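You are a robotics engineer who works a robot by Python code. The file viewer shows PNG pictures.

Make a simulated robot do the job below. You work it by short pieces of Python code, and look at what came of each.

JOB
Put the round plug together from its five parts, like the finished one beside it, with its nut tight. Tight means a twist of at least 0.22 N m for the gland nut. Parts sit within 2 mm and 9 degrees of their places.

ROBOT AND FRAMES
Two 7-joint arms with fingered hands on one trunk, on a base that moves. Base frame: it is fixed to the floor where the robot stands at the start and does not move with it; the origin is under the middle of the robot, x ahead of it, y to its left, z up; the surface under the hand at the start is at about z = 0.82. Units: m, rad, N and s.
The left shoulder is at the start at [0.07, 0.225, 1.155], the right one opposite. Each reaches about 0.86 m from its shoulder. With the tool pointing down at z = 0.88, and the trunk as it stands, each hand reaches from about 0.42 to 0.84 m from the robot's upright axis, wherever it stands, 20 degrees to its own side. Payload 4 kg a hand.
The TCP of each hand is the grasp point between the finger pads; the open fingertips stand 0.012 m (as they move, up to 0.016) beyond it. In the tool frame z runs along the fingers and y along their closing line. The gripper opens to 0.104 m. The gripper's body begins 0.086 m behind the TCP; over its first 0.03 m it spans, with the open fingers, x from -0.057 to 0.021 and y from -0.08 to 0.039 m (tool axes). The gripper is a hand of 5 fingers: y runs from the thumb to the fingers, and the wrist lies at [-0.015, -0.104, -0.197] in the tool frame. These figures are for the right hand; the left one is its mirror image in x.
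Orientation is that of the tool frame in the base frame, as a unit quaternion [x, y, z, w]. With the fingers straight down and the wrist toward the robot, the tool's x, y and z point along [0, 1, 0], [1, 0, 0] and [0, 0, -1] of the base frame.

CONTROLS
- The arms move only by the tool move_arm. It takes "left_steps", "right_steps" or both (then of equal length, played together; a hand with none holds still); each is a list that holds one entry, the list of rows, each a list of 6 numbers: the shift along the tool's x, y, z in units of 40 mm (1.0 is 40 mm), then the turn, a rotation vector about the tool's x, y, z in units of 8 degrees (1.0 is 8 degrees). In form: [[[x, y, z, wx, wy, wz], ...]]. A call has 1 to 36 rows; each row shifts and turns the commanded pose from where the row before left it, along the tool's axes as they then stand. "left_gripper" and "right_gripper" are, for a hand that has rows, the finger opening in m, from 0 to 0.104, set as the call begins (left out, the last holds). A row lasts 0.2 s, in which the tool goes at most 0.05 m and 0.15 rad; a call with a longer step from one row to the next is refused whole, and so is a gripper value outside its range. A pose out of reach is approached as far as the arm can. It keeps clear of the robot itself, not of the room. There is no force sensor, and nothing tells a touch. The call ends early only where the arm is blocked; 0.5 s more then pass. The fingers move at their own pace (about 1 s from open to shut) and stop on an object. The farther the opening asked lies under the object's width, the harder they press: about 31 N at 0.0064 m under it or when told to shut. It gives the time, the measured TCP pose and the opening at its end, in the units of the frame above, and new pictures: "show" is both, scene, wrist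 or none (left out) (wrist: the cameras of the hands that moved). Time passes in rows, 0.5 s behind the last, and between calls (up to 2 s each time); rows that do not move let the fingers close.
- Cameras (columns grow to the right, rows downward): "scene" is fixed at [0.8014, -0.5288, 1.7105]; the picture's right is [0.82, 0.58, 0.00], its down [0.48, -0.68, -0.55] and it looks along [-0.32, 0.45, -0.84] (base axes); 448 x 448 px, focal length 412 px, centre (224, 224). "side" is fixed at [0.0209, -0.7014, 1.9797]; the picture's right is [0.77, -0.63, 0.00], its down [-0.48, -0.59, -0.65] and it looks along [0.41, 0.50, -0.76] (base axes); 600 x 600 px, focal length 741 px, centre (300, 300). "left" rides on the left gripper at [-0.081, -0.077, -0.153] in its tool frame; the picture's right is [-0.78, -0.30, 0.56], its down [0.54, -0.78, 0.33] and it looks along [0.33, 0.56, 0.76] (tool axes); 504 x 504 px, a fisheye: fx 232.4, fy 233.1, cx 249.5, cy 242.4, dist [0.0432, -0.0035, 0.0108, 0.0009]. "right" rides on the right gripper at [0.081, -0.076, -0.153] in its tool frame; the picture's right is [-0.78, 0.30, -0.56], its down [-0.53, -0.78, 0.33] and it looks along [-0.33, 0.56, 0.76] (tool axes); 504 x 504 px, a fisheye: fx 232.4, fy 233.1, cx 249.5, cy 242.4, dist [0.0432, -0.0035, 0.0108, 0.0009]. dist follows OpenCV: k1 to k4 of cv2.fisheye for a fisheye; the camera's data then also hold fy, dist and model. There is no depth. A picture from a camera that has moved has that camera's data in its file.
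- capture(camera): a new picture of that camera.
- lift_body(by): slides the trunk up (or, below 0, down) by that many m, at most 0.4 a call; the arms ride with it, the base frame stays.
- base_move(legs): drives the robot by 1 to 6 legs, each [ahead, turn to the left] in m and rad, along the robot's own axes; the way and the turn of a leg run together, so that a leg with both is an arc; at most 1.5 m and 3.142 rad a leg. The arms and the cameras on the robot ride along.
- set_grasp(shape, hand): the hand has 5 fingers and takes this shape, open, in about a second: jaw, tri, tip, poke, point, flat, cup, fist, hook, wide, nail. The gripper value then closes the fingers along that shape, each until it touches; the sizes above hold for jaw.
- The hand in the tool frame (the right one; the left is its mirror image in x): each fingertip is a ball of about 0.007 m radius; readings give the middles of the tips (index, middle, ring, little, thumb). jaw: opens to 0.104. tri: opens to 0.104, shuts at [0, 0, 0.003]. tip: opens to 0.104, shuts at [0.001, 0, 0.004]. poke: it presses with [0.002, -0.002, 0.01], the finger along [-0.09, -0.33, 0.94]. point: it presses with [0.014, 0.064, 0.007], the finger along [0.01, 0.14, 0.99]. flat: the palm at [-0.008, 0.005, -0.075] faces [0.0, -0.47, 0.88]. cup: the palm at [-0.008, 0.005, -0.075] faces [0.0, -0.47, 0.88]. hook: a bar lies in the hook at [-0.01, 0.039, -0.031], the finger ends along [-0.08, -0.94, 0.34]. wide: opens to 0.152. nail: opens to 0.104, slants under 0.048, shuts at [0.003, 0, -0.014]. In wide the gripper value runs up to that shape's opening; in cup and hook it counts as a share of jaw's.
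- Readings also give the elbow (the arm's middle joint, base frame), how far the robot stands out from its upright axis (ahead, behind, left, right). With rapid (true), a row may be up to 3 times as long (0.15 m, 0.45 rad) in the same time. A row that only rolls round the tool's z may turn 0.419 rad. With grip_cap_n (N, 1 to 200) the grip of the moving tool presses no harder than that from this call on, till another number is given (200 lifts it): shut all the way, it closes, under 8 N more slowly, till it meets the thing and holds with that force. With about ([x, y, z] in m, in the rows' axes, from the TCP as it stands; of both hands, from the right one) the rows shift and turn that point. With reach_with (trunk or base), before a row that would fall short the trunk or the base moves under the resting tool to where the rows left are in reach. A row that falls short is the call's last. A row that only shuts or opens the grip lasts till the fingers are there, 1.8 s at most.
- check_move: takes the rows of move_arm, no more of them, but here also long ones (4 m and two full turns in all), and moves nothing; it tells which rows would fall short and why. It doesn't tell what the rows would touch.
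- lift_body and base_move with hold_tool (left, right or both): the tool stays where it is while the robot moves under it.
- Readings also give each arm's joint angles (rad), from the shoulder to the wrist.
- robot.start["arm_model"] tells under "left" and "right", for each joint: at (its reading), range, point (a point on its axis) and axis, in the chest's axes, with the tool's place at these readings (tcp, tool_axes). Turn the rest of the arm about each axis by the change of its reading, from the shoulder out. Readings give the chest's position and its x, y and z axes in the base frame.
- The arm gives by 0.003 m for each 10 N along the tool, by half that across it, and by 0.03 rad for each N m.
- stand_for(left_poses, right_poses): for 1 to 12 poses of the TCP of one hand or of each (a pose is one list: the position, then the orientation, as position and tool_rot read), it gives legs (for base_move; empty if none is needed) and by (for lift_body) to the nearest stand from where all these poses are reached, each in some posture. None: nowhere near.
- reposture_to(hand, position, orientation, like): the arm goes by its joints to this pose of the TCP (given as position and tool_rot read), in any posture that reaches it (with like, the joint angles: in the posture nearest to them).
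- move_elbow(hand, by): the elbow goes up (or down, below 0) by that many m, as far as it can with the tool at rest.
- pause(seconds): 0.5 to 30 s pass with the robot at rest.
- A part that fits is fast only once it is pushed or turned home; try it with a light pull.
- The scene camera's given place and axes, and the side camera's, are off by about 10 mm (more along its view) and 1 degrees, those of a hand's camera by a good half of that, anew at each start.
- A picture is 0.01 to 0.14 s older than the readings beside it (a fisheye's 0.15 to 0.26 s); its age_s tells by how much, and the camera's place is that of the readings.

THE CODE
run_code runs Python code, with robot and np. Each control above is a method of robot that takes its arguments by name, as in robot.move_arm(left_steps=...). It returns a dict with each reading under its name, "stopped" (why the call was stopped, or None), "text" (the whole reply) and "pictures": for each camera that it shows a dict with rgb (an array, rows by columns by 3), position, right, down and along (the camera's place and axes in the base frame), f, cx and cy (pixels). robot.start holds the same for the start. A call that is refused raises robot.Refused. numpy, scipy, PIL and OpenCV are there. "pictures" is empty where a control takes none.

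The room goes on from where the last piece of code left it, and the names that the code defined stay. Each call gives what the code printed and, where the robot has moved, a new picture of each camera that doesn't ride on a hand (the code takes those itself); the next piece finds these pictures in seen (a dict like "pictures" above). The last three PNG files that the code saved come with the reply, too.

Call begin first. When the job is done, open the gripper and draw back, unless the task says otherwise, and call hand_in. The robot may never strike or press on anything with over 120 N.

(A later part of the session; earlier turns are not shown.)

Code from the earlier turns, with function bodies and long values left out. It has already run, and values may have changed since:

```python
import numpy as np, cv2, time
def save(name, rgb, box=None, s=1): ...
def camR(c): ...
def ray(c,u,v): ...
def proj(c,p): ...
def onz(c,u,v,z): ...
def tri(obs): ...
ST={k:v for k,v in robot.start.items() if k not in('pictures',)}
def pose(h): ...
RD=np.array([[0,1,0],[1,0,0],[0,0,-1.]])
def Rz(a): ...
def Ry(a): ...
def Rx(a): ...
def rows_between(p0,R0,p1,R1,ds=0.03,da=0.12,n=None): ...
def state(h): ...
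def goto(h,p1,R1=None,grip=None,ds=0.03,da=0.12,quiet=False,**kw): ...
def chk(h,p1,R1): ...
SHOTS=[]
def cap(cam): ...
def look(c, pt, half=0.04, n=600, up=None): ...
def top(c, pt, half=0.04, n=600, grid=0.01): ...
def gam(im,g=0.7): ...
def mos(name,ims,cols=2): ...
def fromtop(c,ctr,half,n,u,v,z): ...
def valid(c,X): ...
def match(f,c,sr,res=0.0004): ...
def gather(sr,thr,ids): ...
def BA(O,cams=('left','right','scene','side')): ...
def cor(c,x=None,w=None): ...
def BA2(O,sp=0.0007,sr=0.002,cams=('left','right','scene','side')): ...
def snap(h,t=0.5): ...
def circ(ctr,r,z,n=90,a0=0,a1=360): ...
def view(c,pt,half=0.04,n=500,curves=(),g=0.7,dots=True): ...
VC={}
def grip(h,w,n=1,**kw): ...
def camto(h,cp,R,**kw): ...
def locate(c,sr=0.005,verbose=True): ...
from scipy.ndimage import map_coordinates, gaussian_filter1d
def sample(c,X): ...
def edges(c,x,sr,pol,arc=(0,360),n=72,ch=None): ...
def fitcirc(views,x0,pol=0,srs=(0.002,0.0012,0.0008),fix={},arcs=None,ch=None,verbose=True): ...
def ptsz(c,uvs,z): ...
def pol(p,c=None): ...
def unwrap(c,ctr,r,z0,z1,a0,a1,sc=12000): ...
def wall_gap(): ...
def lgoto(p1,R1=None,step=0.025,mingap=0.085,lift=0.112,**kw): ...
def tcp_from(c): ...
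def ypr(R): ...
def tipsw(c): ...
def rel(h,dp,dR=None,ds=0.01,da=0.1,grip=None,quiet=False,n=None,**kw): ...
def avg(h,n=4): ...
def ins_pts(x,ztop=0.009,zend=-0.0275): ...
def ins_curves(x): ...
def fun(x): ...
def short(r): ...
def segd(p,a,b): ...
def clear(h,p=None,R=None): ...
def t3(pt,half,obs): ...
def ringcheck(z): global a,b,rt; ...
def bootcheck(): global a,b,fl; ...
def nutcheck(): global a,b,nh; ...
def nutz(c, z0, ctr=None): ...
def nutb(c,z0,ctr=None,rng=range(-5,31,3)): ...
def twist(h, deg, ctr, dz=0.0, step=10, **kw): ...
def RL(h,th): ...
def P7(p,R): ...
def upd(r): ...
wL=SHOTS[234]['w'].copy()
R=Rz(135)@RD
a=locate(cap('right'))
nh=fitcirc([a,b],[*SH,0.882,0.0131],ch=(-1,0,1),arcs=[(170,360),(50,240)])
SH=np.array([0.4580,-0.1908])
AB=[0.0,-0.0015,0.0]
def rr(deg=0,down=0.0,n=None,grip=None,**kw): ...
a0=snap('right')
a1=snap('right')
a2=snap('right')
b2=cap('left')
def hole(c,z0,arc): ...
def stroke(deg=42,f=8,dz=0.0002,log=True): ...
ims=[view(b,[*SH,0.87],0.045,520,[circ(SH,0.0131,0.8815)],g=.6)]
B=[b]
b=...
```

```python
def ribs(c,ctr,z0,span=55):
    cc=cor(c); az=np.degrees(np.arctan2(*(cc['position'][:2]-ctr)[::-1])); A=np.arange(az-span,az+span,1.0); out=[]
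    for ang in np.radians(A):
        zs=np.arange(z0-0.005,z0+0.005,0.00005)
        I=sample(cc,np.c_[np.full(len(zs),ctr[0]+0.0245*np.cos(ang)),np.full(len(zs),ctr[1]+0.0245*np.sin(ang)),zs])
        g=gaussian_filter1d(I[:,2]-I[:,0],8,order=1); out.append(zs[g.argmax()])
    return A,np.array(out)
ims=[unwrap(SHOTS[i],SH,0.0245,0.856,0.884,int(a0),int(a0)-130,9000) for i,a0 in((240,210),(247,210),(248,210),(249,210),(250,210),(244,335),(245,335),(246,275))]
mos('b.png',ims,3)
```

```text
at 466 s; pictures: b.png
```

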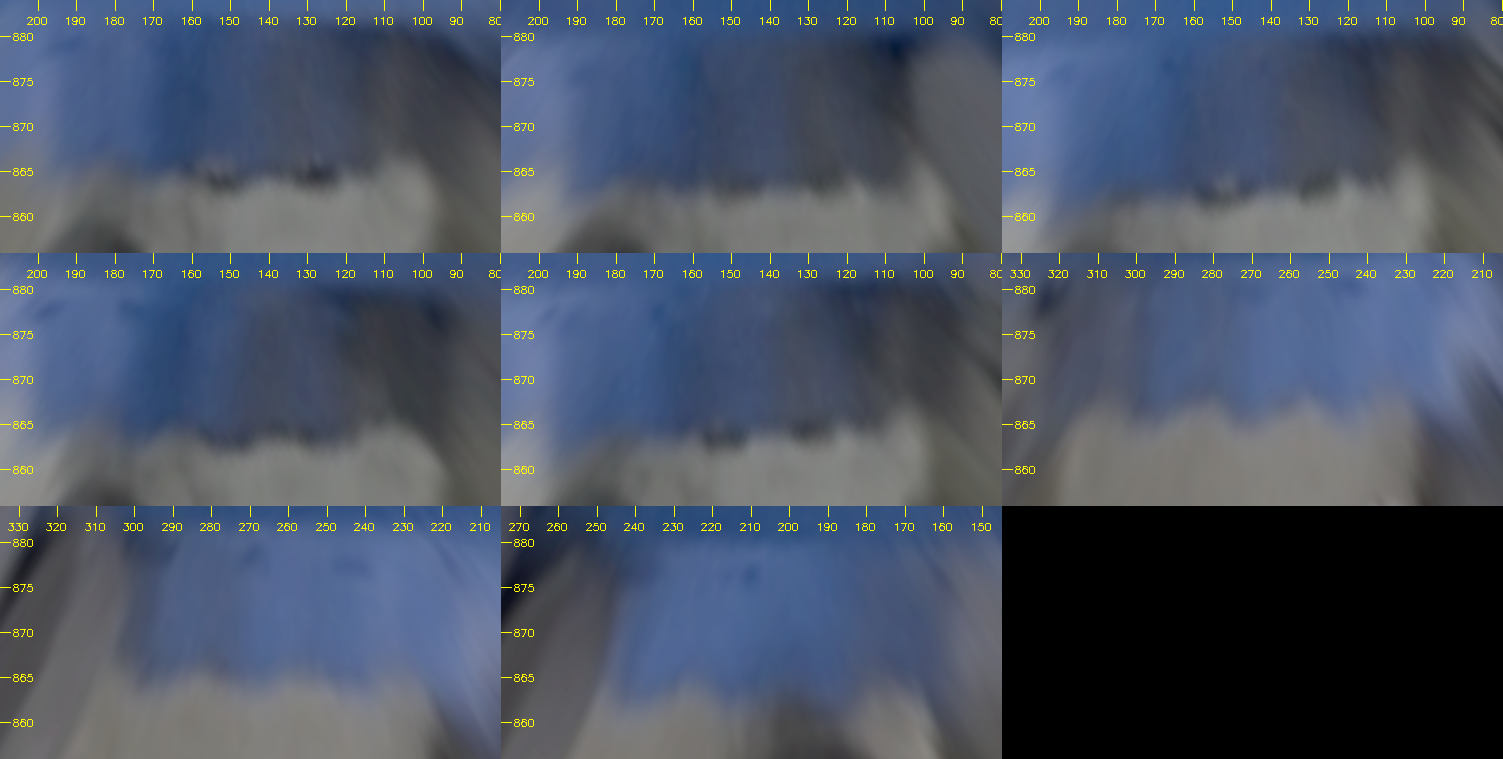

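```python
def gapmeas(c):
    tip=fitcirc([c],[*SH,0.8995,0.0042],pol=1,srs=(0.002,0.0012,0.0008),fix={2:0.8995},verbose=False)
    cc=cor(c); az=np.degrees(np.arctan2(*(cc['position'][:2]-SH)[::-1]))
    h=fitcirc([c],[*tip[:2],0.880,0.0131],ch=(-1,0,1),arcs=[(az-95,az+95)],srs=(0.003,0.0015,0.001),fix={3:0.0131,2:0.880},verbose=False)
    u=(SH-cc['position'][:2]); L=np.linalg.norm(u); u/=L
    dz=((h[:2]-tip[:2])@u)*(cc['position'][2]-0.88)/L
    return (tip[:2]*1000).round(1), round(880+dz*1000,2)
for c in [SHOTS[240]]+B: print(gapmeas(c))
ims=[]
for k in range(4):
    stroke(); b=snap('left'); b['w']=wL; B.append(b); print(gapmeas(b)); ims.append(view(b,[*SH,0.87],0.045,400,[circ(SH,0.0131,0.8815)],g=.6))
mos('b.png',ims,4)
```

```text
(array([ 458.6, -191.5]), np.float64(880.71))
(array([ 458.7, -191.6]), np.float64(879.18))
(array([ 458.6, -191.1]), np.float64(880.17))
(array([ 458.1, -191.6]), np.float64(880.42))
([0.4585, -0.1888, 0.8818], array([122.77,  -0.03,   0.11])) ([0.4589, -0.1884, 0.88], array([81.28, -0.11,  0.12])) ([0.4604, -0.1907, 0.8934], array([80.82, -0.01, -0.11]))
(array([ 457.7, -191.4]), np.float64(880.66))
([0.4577, -0.1894, 0.8817], array([122.99,  -0.11,  -0.03])) ([0.4574, -0.1892, 0.8814], array([81.17, -0.13, -0.22])) ([0.4601, -0.1905, 0.894], array([80.94,  0.1 , -0.24]))
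(array([ 457.3, -191.4]), np.float64(880.95))
([0.4573, -0.19, 0.8814], array([123.24,   0.03,  -0.11])) ([0.4578, -0.1895, 0.8811], array([81.4 ,  0.11, -0.12])) ([0.4592, -0.1886, 0.8938], array([80.82, -0.01, -0.11]))
(array([ 458., -191.]), np.float64(880.41))
([0.459, -0.1899, 0.8813], array([122.99,   0.08,   0.14])) ([0.4572, -0.1884, 0.8812], array([81.51,  0.  ,  0.  ])) ([0.4598, -0.1897, 0.8939], array([80.94,  0.22, -0.13]))
(array([ 458.3, -190.6]), np.float64(880.02))
at 506 s; pictures: scene, side, b.png
```

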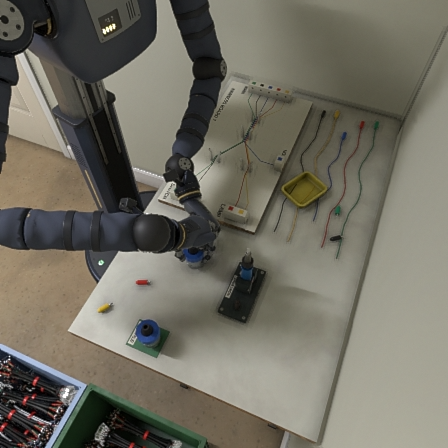

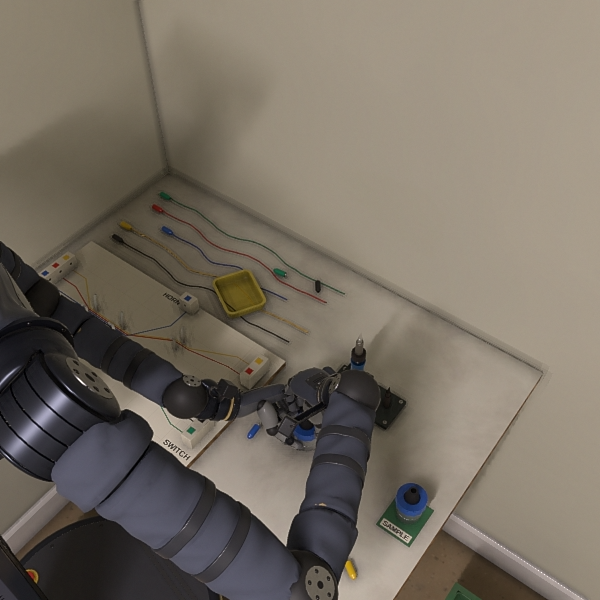

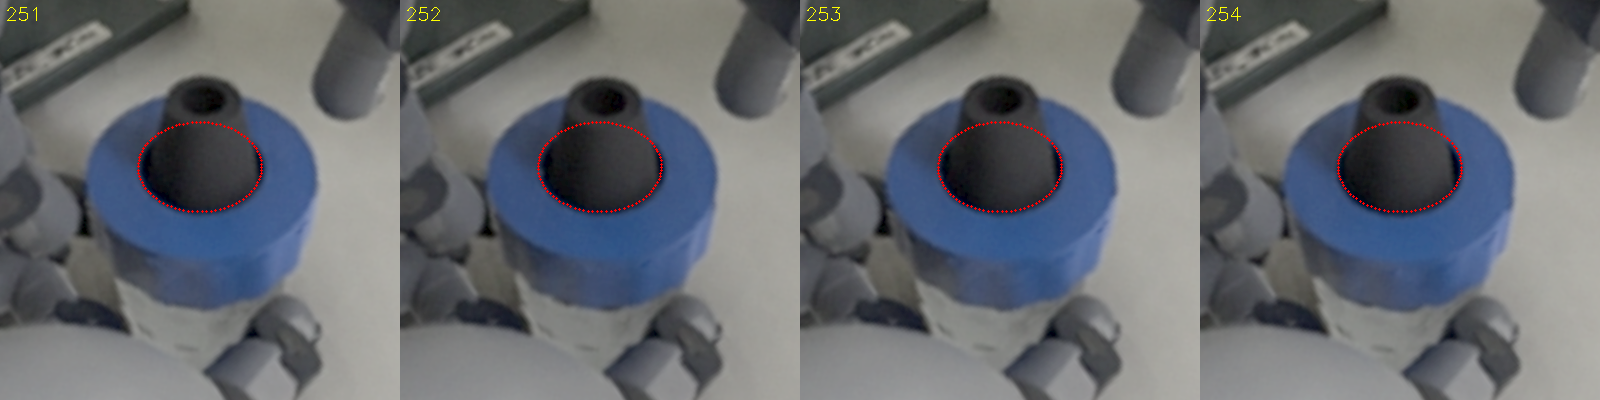

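```python
SM=np.array([0.4965,-0.402])
cand=[c for c in SHOTS if c['name']=='right' and valid(cor(c),np.array([*SM,0.87]))]
cand=sorted(cand,key=lambda c:np.linalg.norm(cor(c)['position']-[*SM,0.87]))
print([(c['id'],round(float(np.linalg.norm(cor(c)['position']-[*SM,0.87])),2)) for c in cand[:40]])
mos('b.png',[view(SHOTS[i],[*SM,0.865],0.05,400,g=.6) for i in (3,4,5,7,230,56,231,212,234,240,22,23)],4)
```

```text
[(4, 0.22), (45, 0.24), (46, 0.24), (43, 0.25), (3, 0.26), (44, 0.27), (56, 0.28), (189, 0.29), (213, 0.29), (214, 0.29), (215, 0.29), (33, 0.29), (122, 0.29), (123, 0.29), (125, 0.29), (126, 0.29), (129, 0.29), (93, 0.29), (94, 0.29), (95, 0.29), (124, 0.29), (99, 0.29), (100, 0.29), (101, 0.29), (105, 0.29), (106, 0.29), (107, 0.29), (111, 0.29), (112, 0.29), (113, 0.29), (128, 0.29), (114, 0.29), (115, 0.29), (116, 0.29), (87, 0.29), (88, 0.29), (89, 0.29), (75, 0.29), (80, 0.29), (81, 0.29)]
at 506 s; pictures: b.png
```

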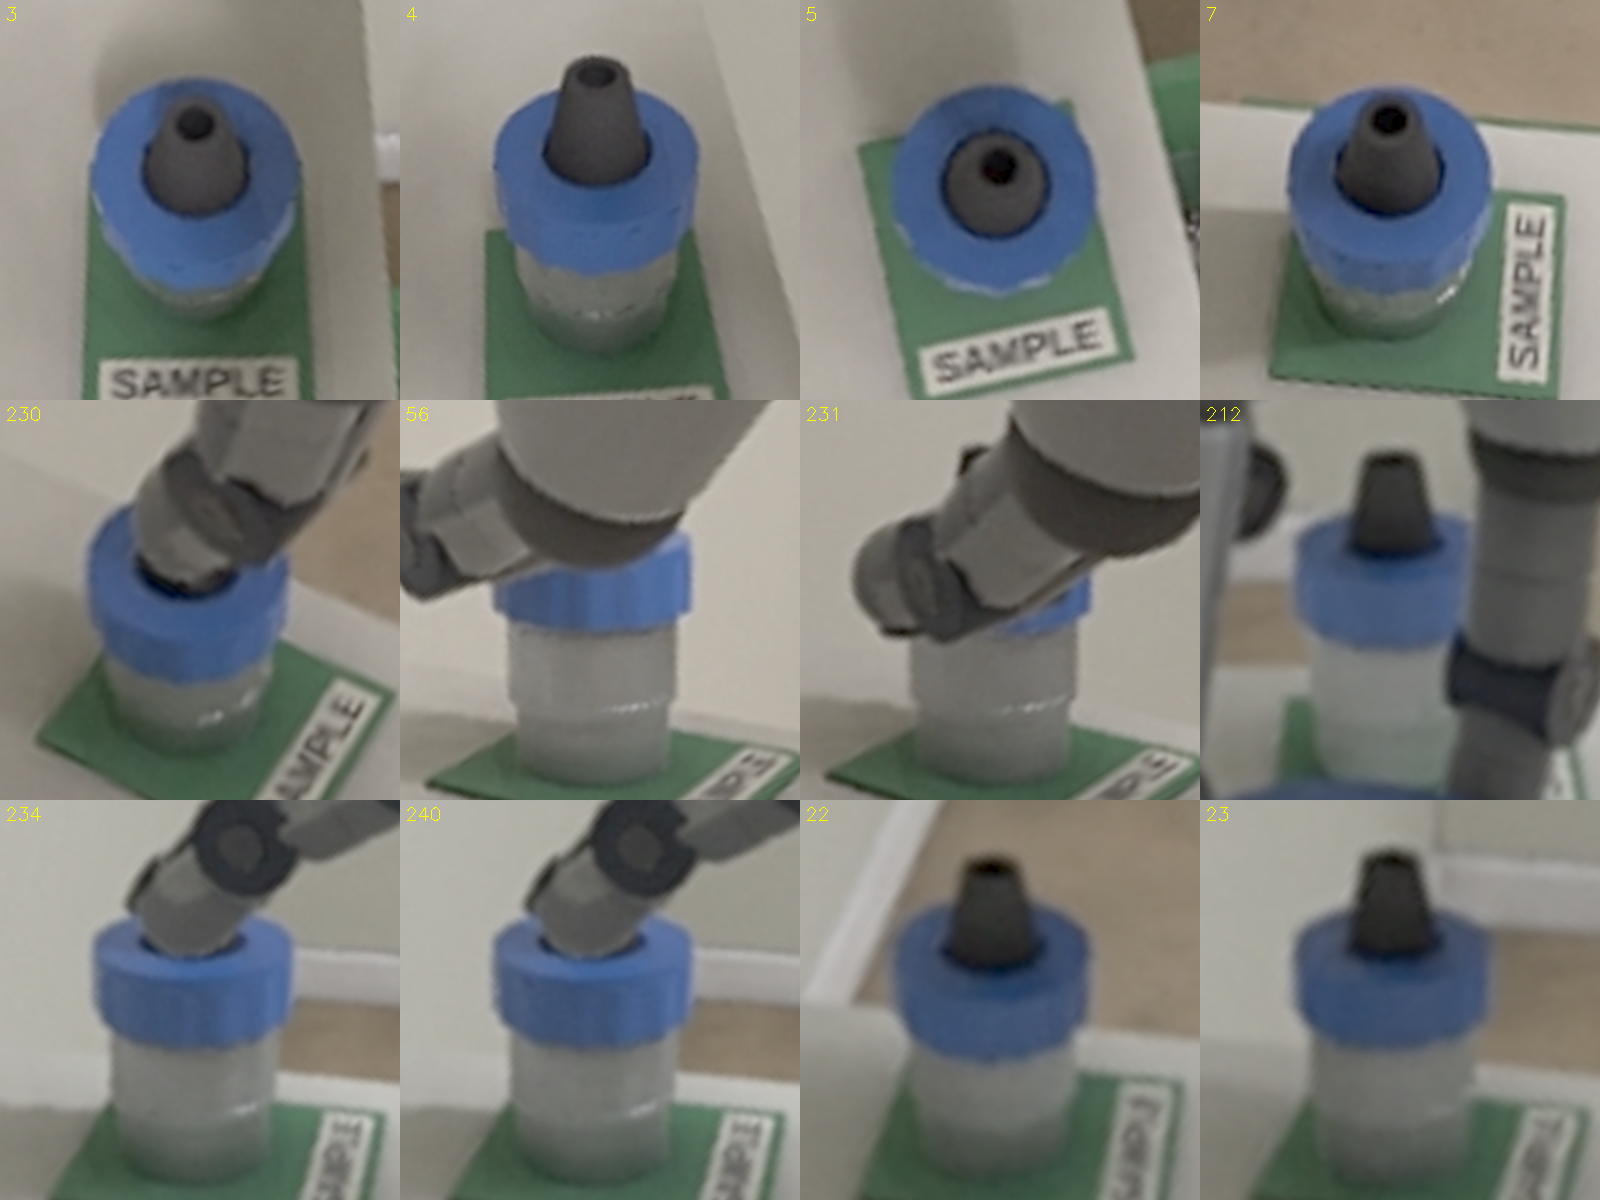

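```python
VS=[SHOTS[i] for i in(3,4,5,7)]
tipS,e=tri([(VC[3],195,124),(VC[4],595-400,75),(VC[5],999-800,165),(VC[7],1389-1200,118),(VC[22],992-800,870-800),(VC[23],1392-1200,861-800)]); print(tipS,e)
def near(c,ctr,w=95):
    az=np.degrees(np.arctan2(*(cor(c)['position'][:2]-ctr[:2])[::-1])); return (az-w,az+w)
VS2=VS+[SHOTS[i] for i in(22,23,240)]
hs=fitcirc(VS2,[*tipS[:2],0.879,0.0131],ch=(-1,0,1),arcs=[near(c,tipS) for c in VS2],fix={3:0.0131})
print('tip above nut',tipS[2]-hs[2])
ims=[]
for c,ctr in((SHOTS[56],hs),(SHOTS[241],SH),(SHOTS[233],SH)):
    a0,a1=near(c,ctr,50); ims.append(unwrap(c,ctr,0.0205,0.815,0.885,int(a1),int(a0),11000))
mos('b.png',ims,3)
```

```text
[ 0.4981 -0.4007  0.9026] [[0.1, -0.2], [-0.5, 1.2], [1.0, -0.9], [1.9, 1.2], [-0.9, 0.1], [-0.8, -1.4]]
circle mm [ 498.28 -400.71  880.27   13.1 ] res [0.11, 0.11, 0.13, 0.15, 0.11, 0.13, 0.08]
tip above nut 0.022372249170966918
at 506 s; pictures: b.png
```

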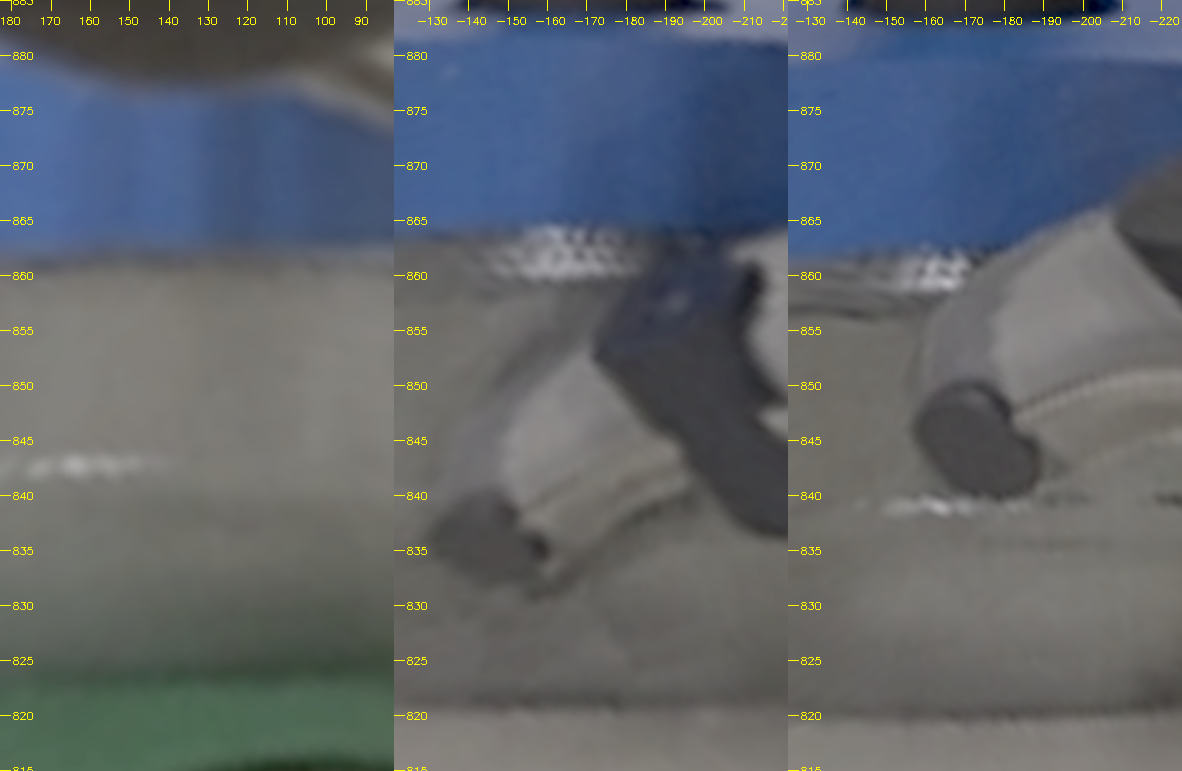

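```python
rr(-20); rr(0,0.0125); grip('right',0.0,grip_cap_n=8); grip('right',0.0,n=1)
b0=snap('left'); a0=cap('right'); print(ST['right_position'],ST['left_position'])
rr(0,-0.002,n=2); b1=snap('left'); a1=cap('right'); print(ST['right_position'],ST['left_position'])
rr(0,0.002,n=2); rr(20,0); grip('right',0.055); rr(0,-0.0125)
for c in(b0,b1): c['w']=wL
print([round(nutb(c,0.863,rng=range(0,52,2))*1000,1) for c in [SHOTS[240]]+B+[b0,b1]])
mos('b.png',[view(c,[*SH,0.865],0.045,600,[circ(SH,0.0131,0.8815)],g=.6) for c in(b0,b1,a0,a1)],2)
```

```text
[0.4584, -0.1883, 0.8817] [0.4584, -0.1883, 0.8453]
[0.4591, -0.1887, 0.8819] [0.4591, -0.1888, 0.8472]
[np.float64(865.2), np.float64(862.1), np.float64(864.0), np.float64(863.3), np.float64(863.5), np.float64(863.0), np.float64(863.4), np.float64(862.8), np.float64(864.3), np.float64(865.2)]
at 516 s; pictures: scene, side, b.png
```

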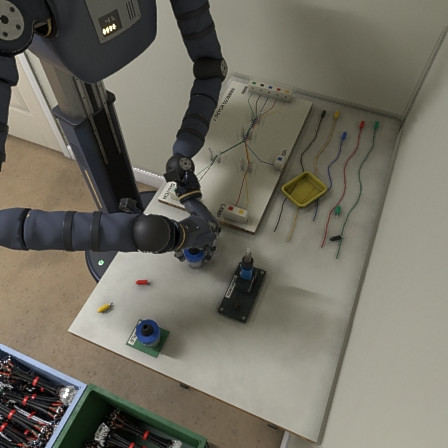

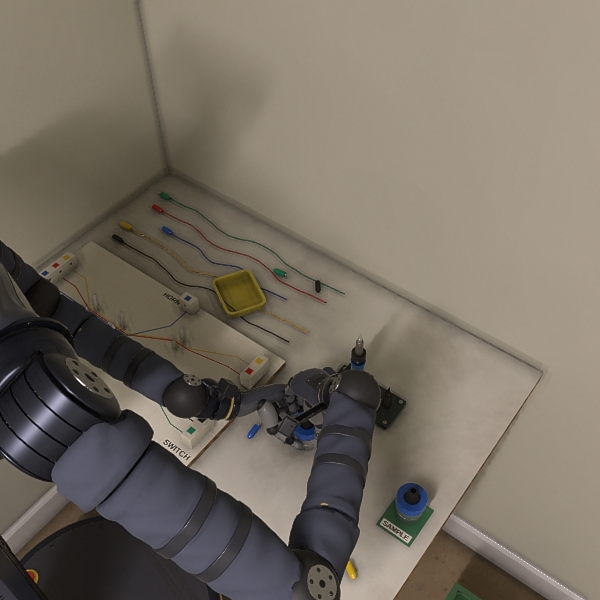

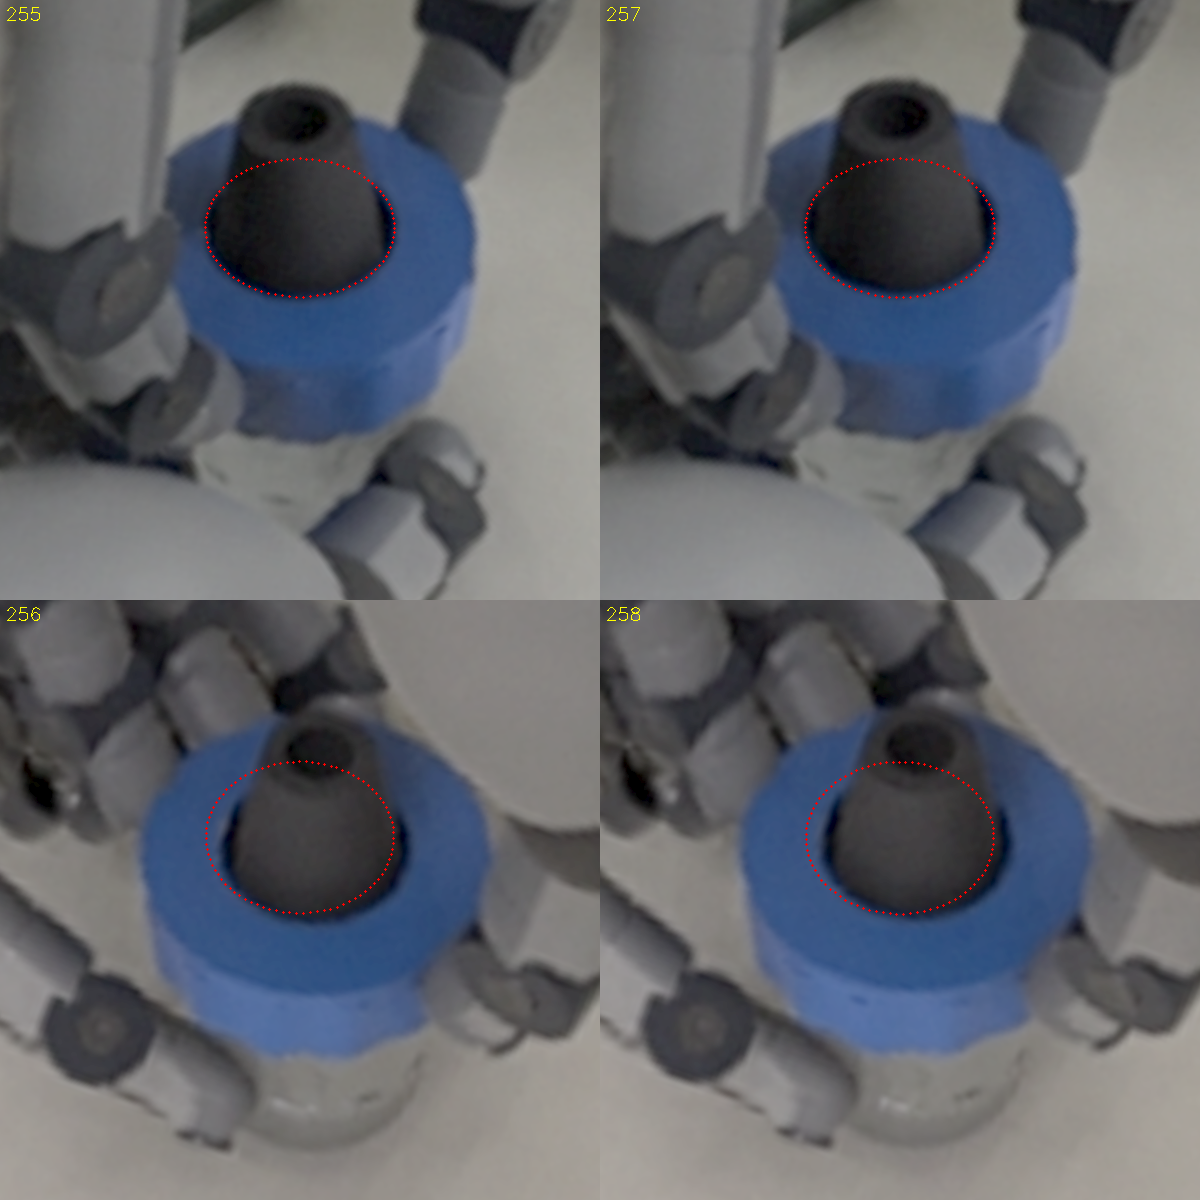

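```python
def yawm(h='right'):
    c=cap(h); y1=ypr(pose(h)[1])[0]; y2=ypr(tcp_from(c)[1])[0]; return 0.35*y1+0.65*y2,c
def phase(c,ctr,z0=0.862):
    A,zb=ribs(c,ctr,z0,38); zb=zb-np.polyval(np.polyfit(A-A.mean(),zb,2),A-A.mean())
    q=np.sum(-zb*np.exp(1j*np.radians(A)*14)); return (np.degrees(np.angle(q))/14)%(360/14), abs(q)/len(A)*2000
def stroke2(deg=36,f=8,dz=0.0002,H=0.0125):
    rr(-deg); rr(0,H); y0,_=yawm()
    grip('right',0.0,grip_cap_n=f); grip('right',0.0,n=1); rr(0,0.0007); y1,c1=yawm()
    rr(deg,dz,n=int(np.ceil(deg/5))); upd(robot.pause(seconds=0.5)); y2,c2=yawm(); tips=ST['right_fingertips']; pz=ST['right_position'][2]
    rr(0,-0.0007); grip('right',0.055); y3,c3=yawm(); rr(0,-H)
    b=snap('left'); b['w']=wL; B.append(b)
    print('yaw %.2f %.2f %.2f %.2f windup %.2f z %.4f'%(y0,y1,y2,y3,y2-y3,pz),'phaseL %.1f (%.1f)'%phase(b,SH),'bottom %.1f'%(nutb(b,0.862,rng=range(0,52,2))*1000),'tips x',[t[0] for t in (tips[0],tips[1],tips[4])])
    return c1,c2,b
print([round(phase(c,SH)[0],1) for c in B])
rr(-3.5,0.0012); b=snap('left'); b['w']=wL; print(phase(b,SH))
out=[stroke2() for k in range(4)]
mos('b.png',[view(o[k],[*SH,0.865],0.045,400,g=.6) for k in(1,2) for o in out],4)
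```

```text
[np.float64(9.7), np.float64(19.4), np.float64(11.7), np.float64(24.1), np.float64(11.9), np.float64(24.5), np.float64(15.6)]
(np.float64(22.591521910349027), np.float64(0.45110699266407084))
yaw 120.38 120.37 84.77 84.56 windup 0.20 z 0.8787 phaseL 17.8 (0.6) bottom 865.7 tips x [0.0095, -0.0079, -0.0002]
yaw 120.38 120.37 84.99 84.88 windup 0.11 z 0.8809 phaseL 6.0 (0.6) bottom 864.5 tips x [0.0087, -0.0083, -0.0002]
yaw 120.63 120.61 85.02 84.82 windup 0.20 z 0.8794 phaseL 25.2 (0.8) bottom 865.3 tips x [0.0094, -0.0085, -0.0006]
yaw 120.26 120.24 85.01 84.78 windup 0.24 z 0.8801 phaseL 19.4 (1.0) bottom 864.7 tips x [0.0092, -0.0088, 0.0004]
at 561 s; pictures: scene, side, b.png
```

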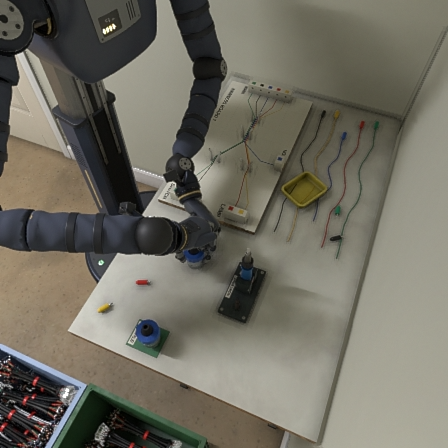

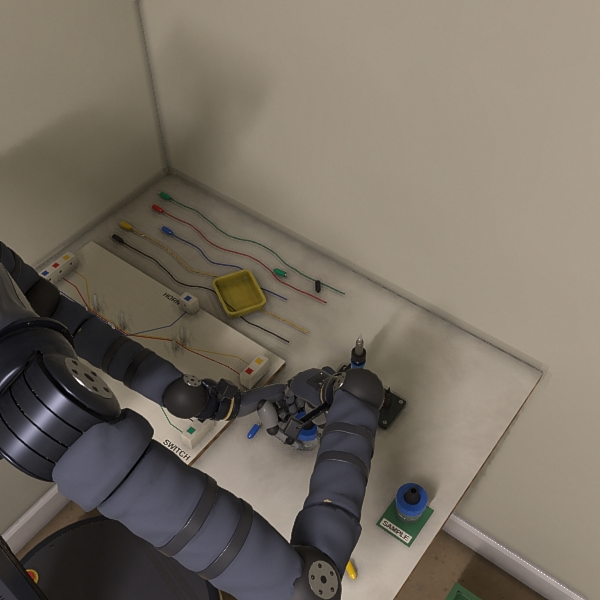

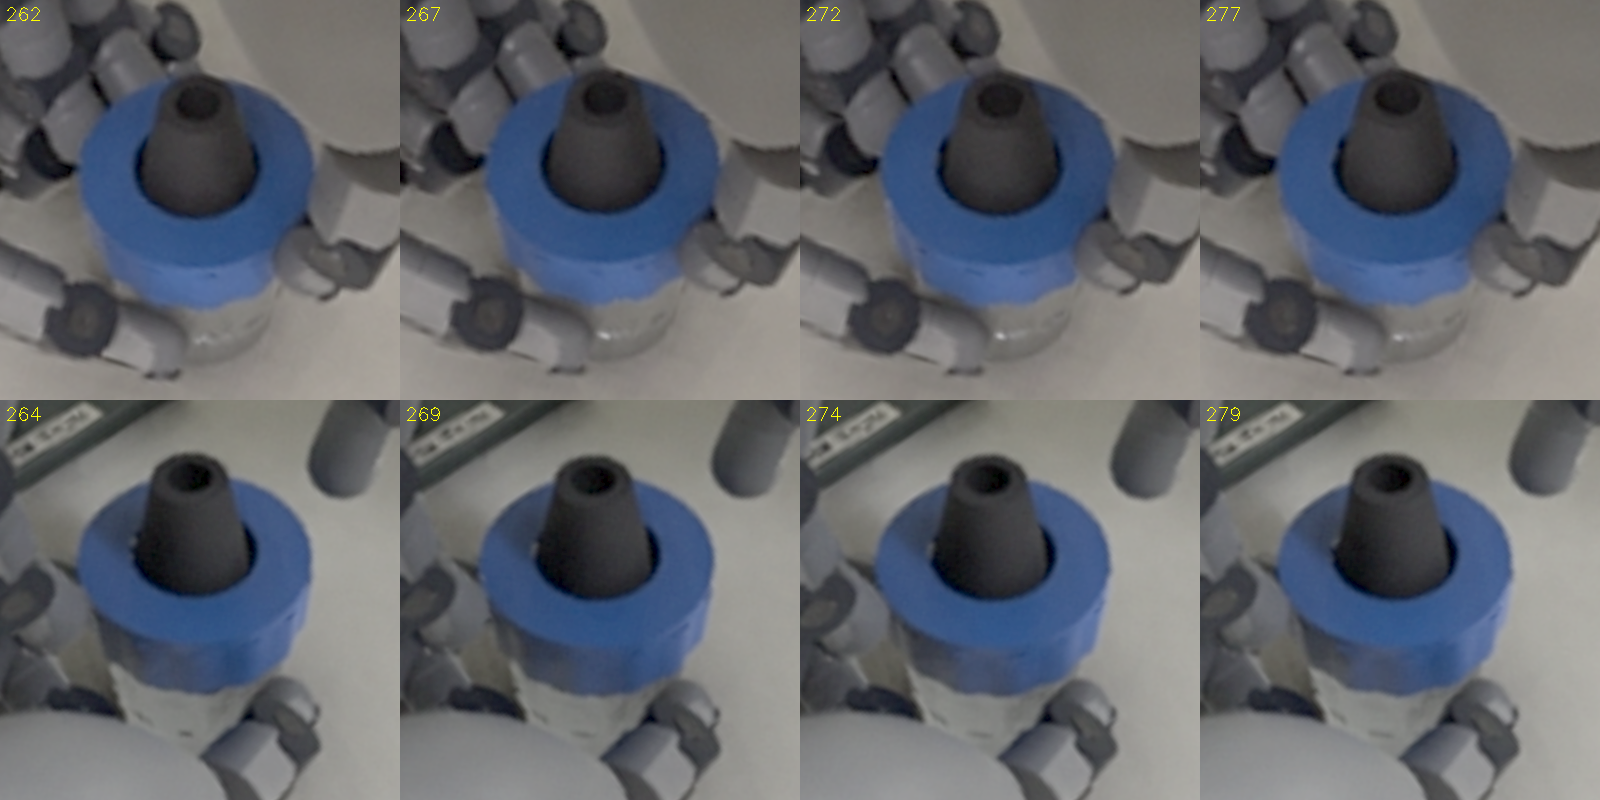

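```python
def standout(a,b):
    tp=fitcirc([a,b],[*SH,0.8995,0.0042],pol=1,srs=(0.003,0.002,0.0012,0.0008),verbose=False)
    h=fitcirc([a,b],[*tp[:2],0.879,0.0131],ch=(-1,0,1),arcs=[near(c,SH) for c in(a,b)],srs=(0.003,0.0015,0.001),fix={3:0.0131},verbose=False)
    return (tp*1000).round(1),(h*1000).round(1),round(float(tp[2]-h[2])*1000,1)
a=locate(cap('right')); b=locate(cap('left')); print(standout(a,b))
for o in out: print(gapmeas(o[1]),gapmeas(o[2]))
print(gapmeas(SHOTS[246]),gapmeas(SHOTS[242]),gapmeas(SHOTS[256]))
mos('b.png',[view(c,[*SH,0.865],0.05,700,[circ(SH,0.0195,0.8195),circ(SH,0.0042,0.8995)],g=.6) for c in(a,b)],2)
```

```text
loc 280 3 [ 0.2  0.9 -0.8  0.8  1.  -0.2] res 0.26
loc 281 10 [-1.   0.9  0.2  3.7  0.7 -0.3] res 0.12
(array([ 459.3, -189.4,  899.4,    4.3]), array([ 458.1, -189.7,  879.8,   13.1]), 19.6)
(array([ 456.9, -191.1]), np.float64(879.11)) (array([ 460.4, -190.2]), np.float64(879.65))
(array([ 459. , -191.2]), np.float64(878.74)) (array([ 459.4, -190.3]), np.float64(879.6))
(array([ 458. , -190.8]), np.float64(878.76)) (array([ 460.1, -189.6]), np.float64(879.24))
(array([ 458.2, -190.1]), np.float64(877.97)) (array([ 460.2, -190.1]), np.float64(879.02))
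(array([ 457.2, -192. ]), np.float64(881.49)) (array([ 457.8, -191.8]), np.float64(882.8)) (array([ 457.9, -191.9]), np.float64(880.33))
at 561 s; pictures: b.png
```

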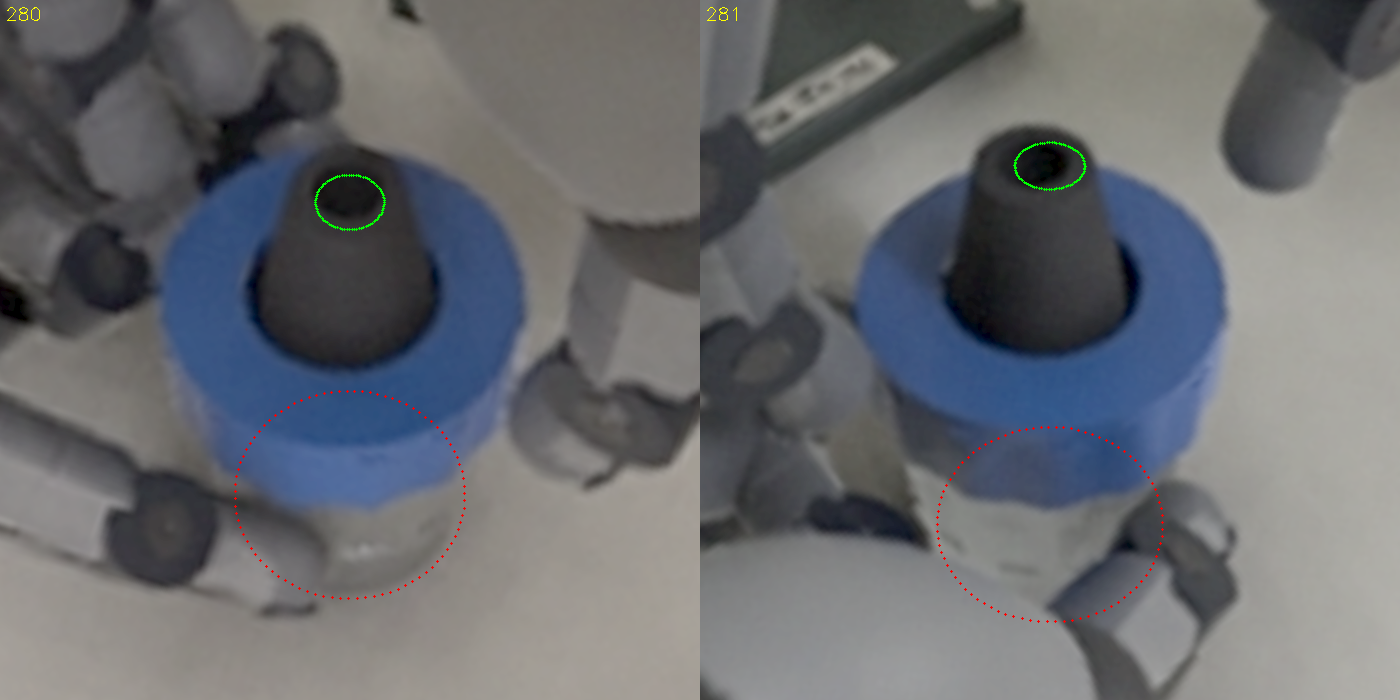

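```python
def ph2(c,z=0.879):
    h=fitcirc([c],[*SH,z,0.0131],ch=(-1,0,1),arcs=[near(c,SH)],srs=(0.003,0.0015,0.001),fix={3:0.0131,2:z},verbose=False)
    return phase(c,h[:2],z-0.018)[0]
def slip(c1,c2,deg):
    P_=360/14; return ((ph2(c2)-ph2(c1)+deg)+P_/2)%P_-P_/2
print([round(slip(o[0],o[1],35.5),1) for o in out],[round(ph2(c),1) for c in B])
for k in range(6):
    o=stroke2(); out.append(o); s=slip(o[0],o[1],35.5); print('   slip %.1f'%s,'phaseL %.1f'%ph2(o[2]),gapmeas(o[1])[1],gapmeas(o[2])[1])
    if abs(s)>8: break
mos('b.png',[view(o[k],[*SH,0.865],0.045,400,g=.6) for k in(1,2) for o in out[-4:]],4)
```

```text
[np.float64(2.7), np.float64(2.5), np.float64(2.2), np.float64(1.2)] [np.float64(7.2), np.float64(19.9), np.float64(9.6), np.float64(22.4), np.float64(10.6), np.float64(23.5), np.float64(15.3), np.float64(20.6), np.float64(7.5), np.float64(2.7), np.float64(21.9)]
yaw 120.38 120.31 85.12 84.83 windup 0.29 z 0.8792 phaseL 12.2 (0.8) bottom 864.5 tips x [0.0094, -0.0081, -0.0008]
   slip 3.5 phaseL 15.5 878.42 878.45
yaw 120.60 120.53 84.85 84.92 windup -0.07 z 0.8794 phaseL 5.9 (0.7) bottom 861.9 tips x [0.0088, -0.0085, -0.0006]
   slip 1.0 phaseL 8.2 878.04 877.49
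yaw 120.53 120.54 85.06 84.89 windup 0.17 z 0.8804 phaseL 23.6 (0.8) bottom 862.6 tips x [0.0088, -0.0087, -0.001]
   slip 2.1 phaseL 0.4 877.8 878.93
yaw 120.63 120.56 84.96 84.92 windup 0.04 z 0.8803 phaseL 14.3 (0.8) bottom 861.5 tips x [0.0083, -0.0077, 0.0]
   slip 2.7 phaseL 17.6 876.92 877.31
yaw 120.41 120.39 85.04 84.74 windup 0.30 z 0.8785 phaseL 9.5 (0.7) bottom 864.4 tips x [0.0084, -0.007, 0.0002]
   slip 3.2 phaseL 11.7 879.51 878.76
yaw 120.44 120.41 84.98 84.62 windup 0.36 z 0.8807 phaseL 20.1 (0.5) bottom 865.0 tips x [0.0089, -0.008, -0.0003]
   slip 0.6 phaseL 3.0 878.06 878.64
at 625 s; pictures: scene, side, b.png
```

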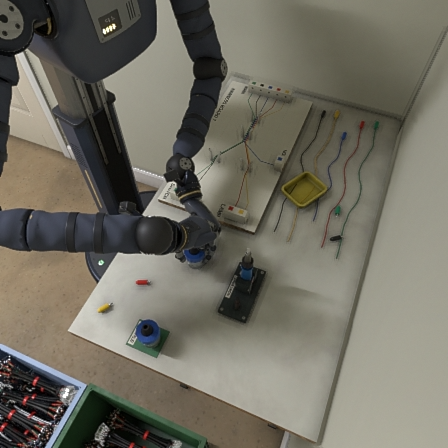

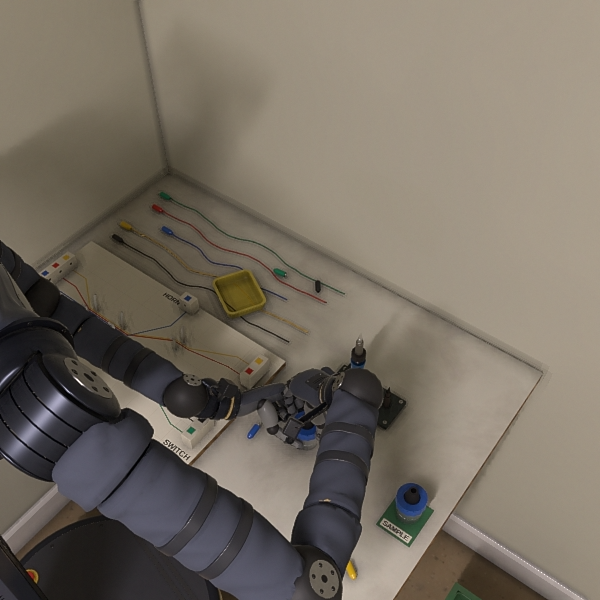

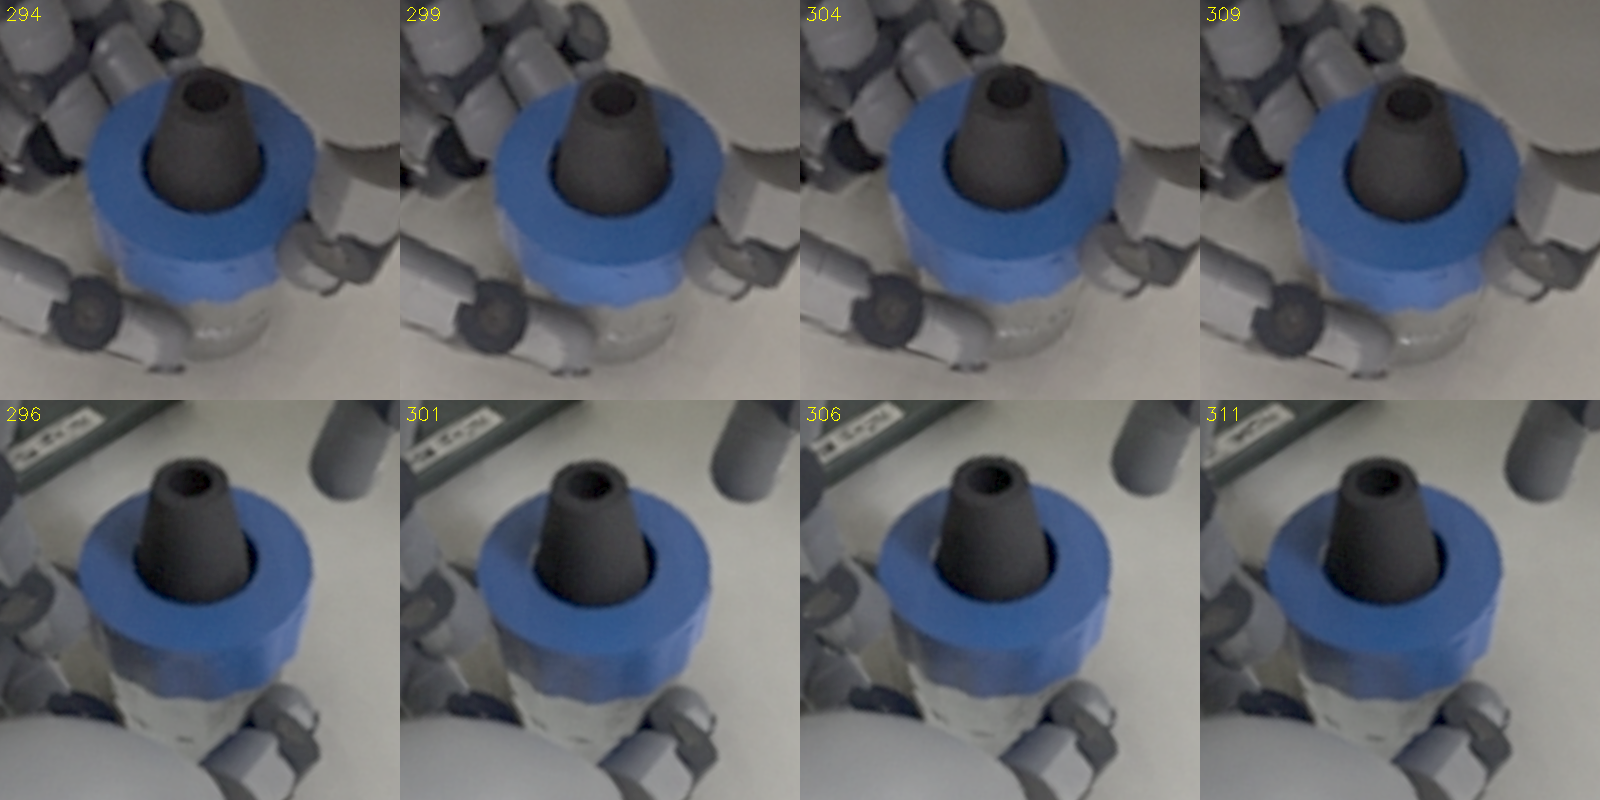

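```python
import inspect
state('right'); state('left')
for k in range(2):
    o=stroke2(deg=36,f=8)
    print('slip',round(slip(o[0],o[1],35.5),1),gapmeas(o[1]))
mos('a.png',[view(o[0],[*SH,0.875],0.035,500),view(o[1],[*SH,0.875],0.035,500),view(o[2],[*SH,0.865],0.04,500)],3)
```

```text
right p [ 0.4585 -0.1908  0.8916] ypr [84.4  0.2 -0. ] w 0.0562 q [0.517, 0.874, -0.897, 1.712, 1.475, -1.033, -1.0] elb [0.2096, -0.4682, 1.1421] t 625.0
left p [ 0.4588 -0.1868  0.8472] ypr [ 15.4  -0.2 -55.1] w 0.0309 q [0.321, 0.072, -1.285, 1.36, -0.696, -0.681, 2.416] elb [0.2005, 0.2298, 1.0185] t 625.0
yaw 120.35 120.35 84.91 84.83 windup 0.08 z 0.8807 phaseL 17.7 (0.9) bottom 865.0 tips x [0.0094, -0.0087, -0.0012]
slip 1.0 (array([ 459.5, -190.1]), np.float64(877.26))
yaw 120.36 120.30 84.94 84.76 windup 0.19 z 0.8805 phaseL 12.5 (0.8) bottom 862.9 tips x [0.0089, -0.0083, -0.001]
slip 5.8 (array([ 458.6, -189.5]), np.float64(877.37))
at 647 s; pictures: scene, side, a.png
```

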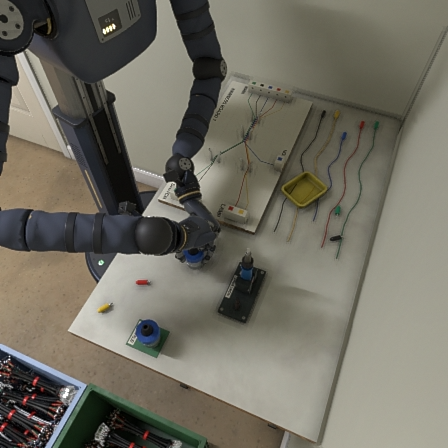

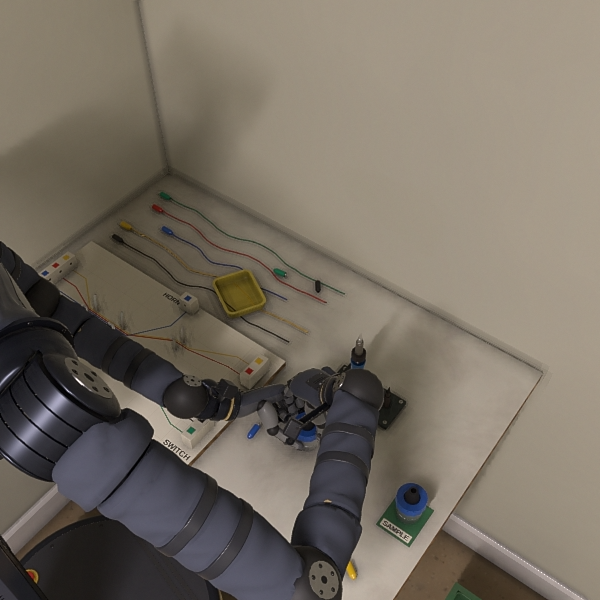

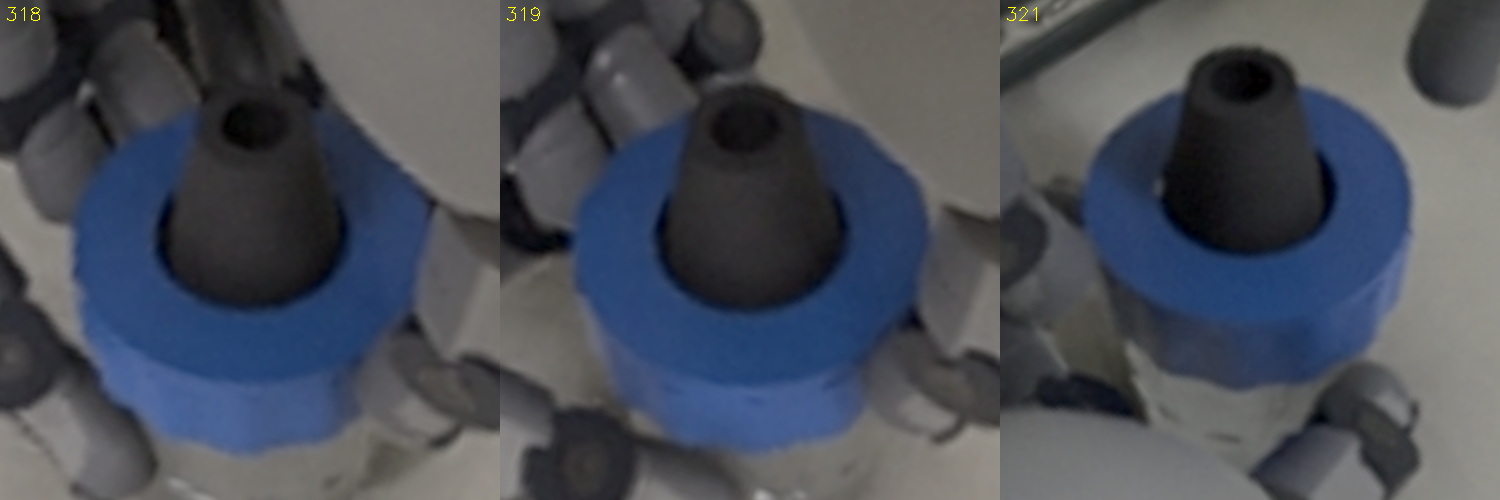

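```python
for k in range(2):
    o=stroke2(deg=36,f=8,dz=0.0001)
    s=slip(o[0],o[1],35.5)
    print('slip',round(s,1),gapmeas(o[1]))
    if abs(s)>8: break
mos('a.png',[view(o[0],[*SH,0.875],0.035,500),view(o[1],[*SH,0.875],0.035,500),view(o[2],[*SH,0.865],0.04,500)],3)
```

```text
yaw 120.34 120.31 84.91 84.81 windup 0.10 z 0.8795 phaseL 6.1 (0.9) bottom 864.8 tips x [0.0088, -0.0089, -0.0011]
slip 3.0 (array([ 457.1, -190.1]), np.float64(877.09))
yaw 120.37 120.38 85.06 84.83 windup 0.23 z 0.8796 phaseL 23.8 (0.9) bottom 863.7 tips x [0.0097, -0.0081, -0.0002]
slip 4.3 (array([ 458.7, -190.2]), np.float64(876.69))
at 669 s; pictures: scene, side, a.png
```

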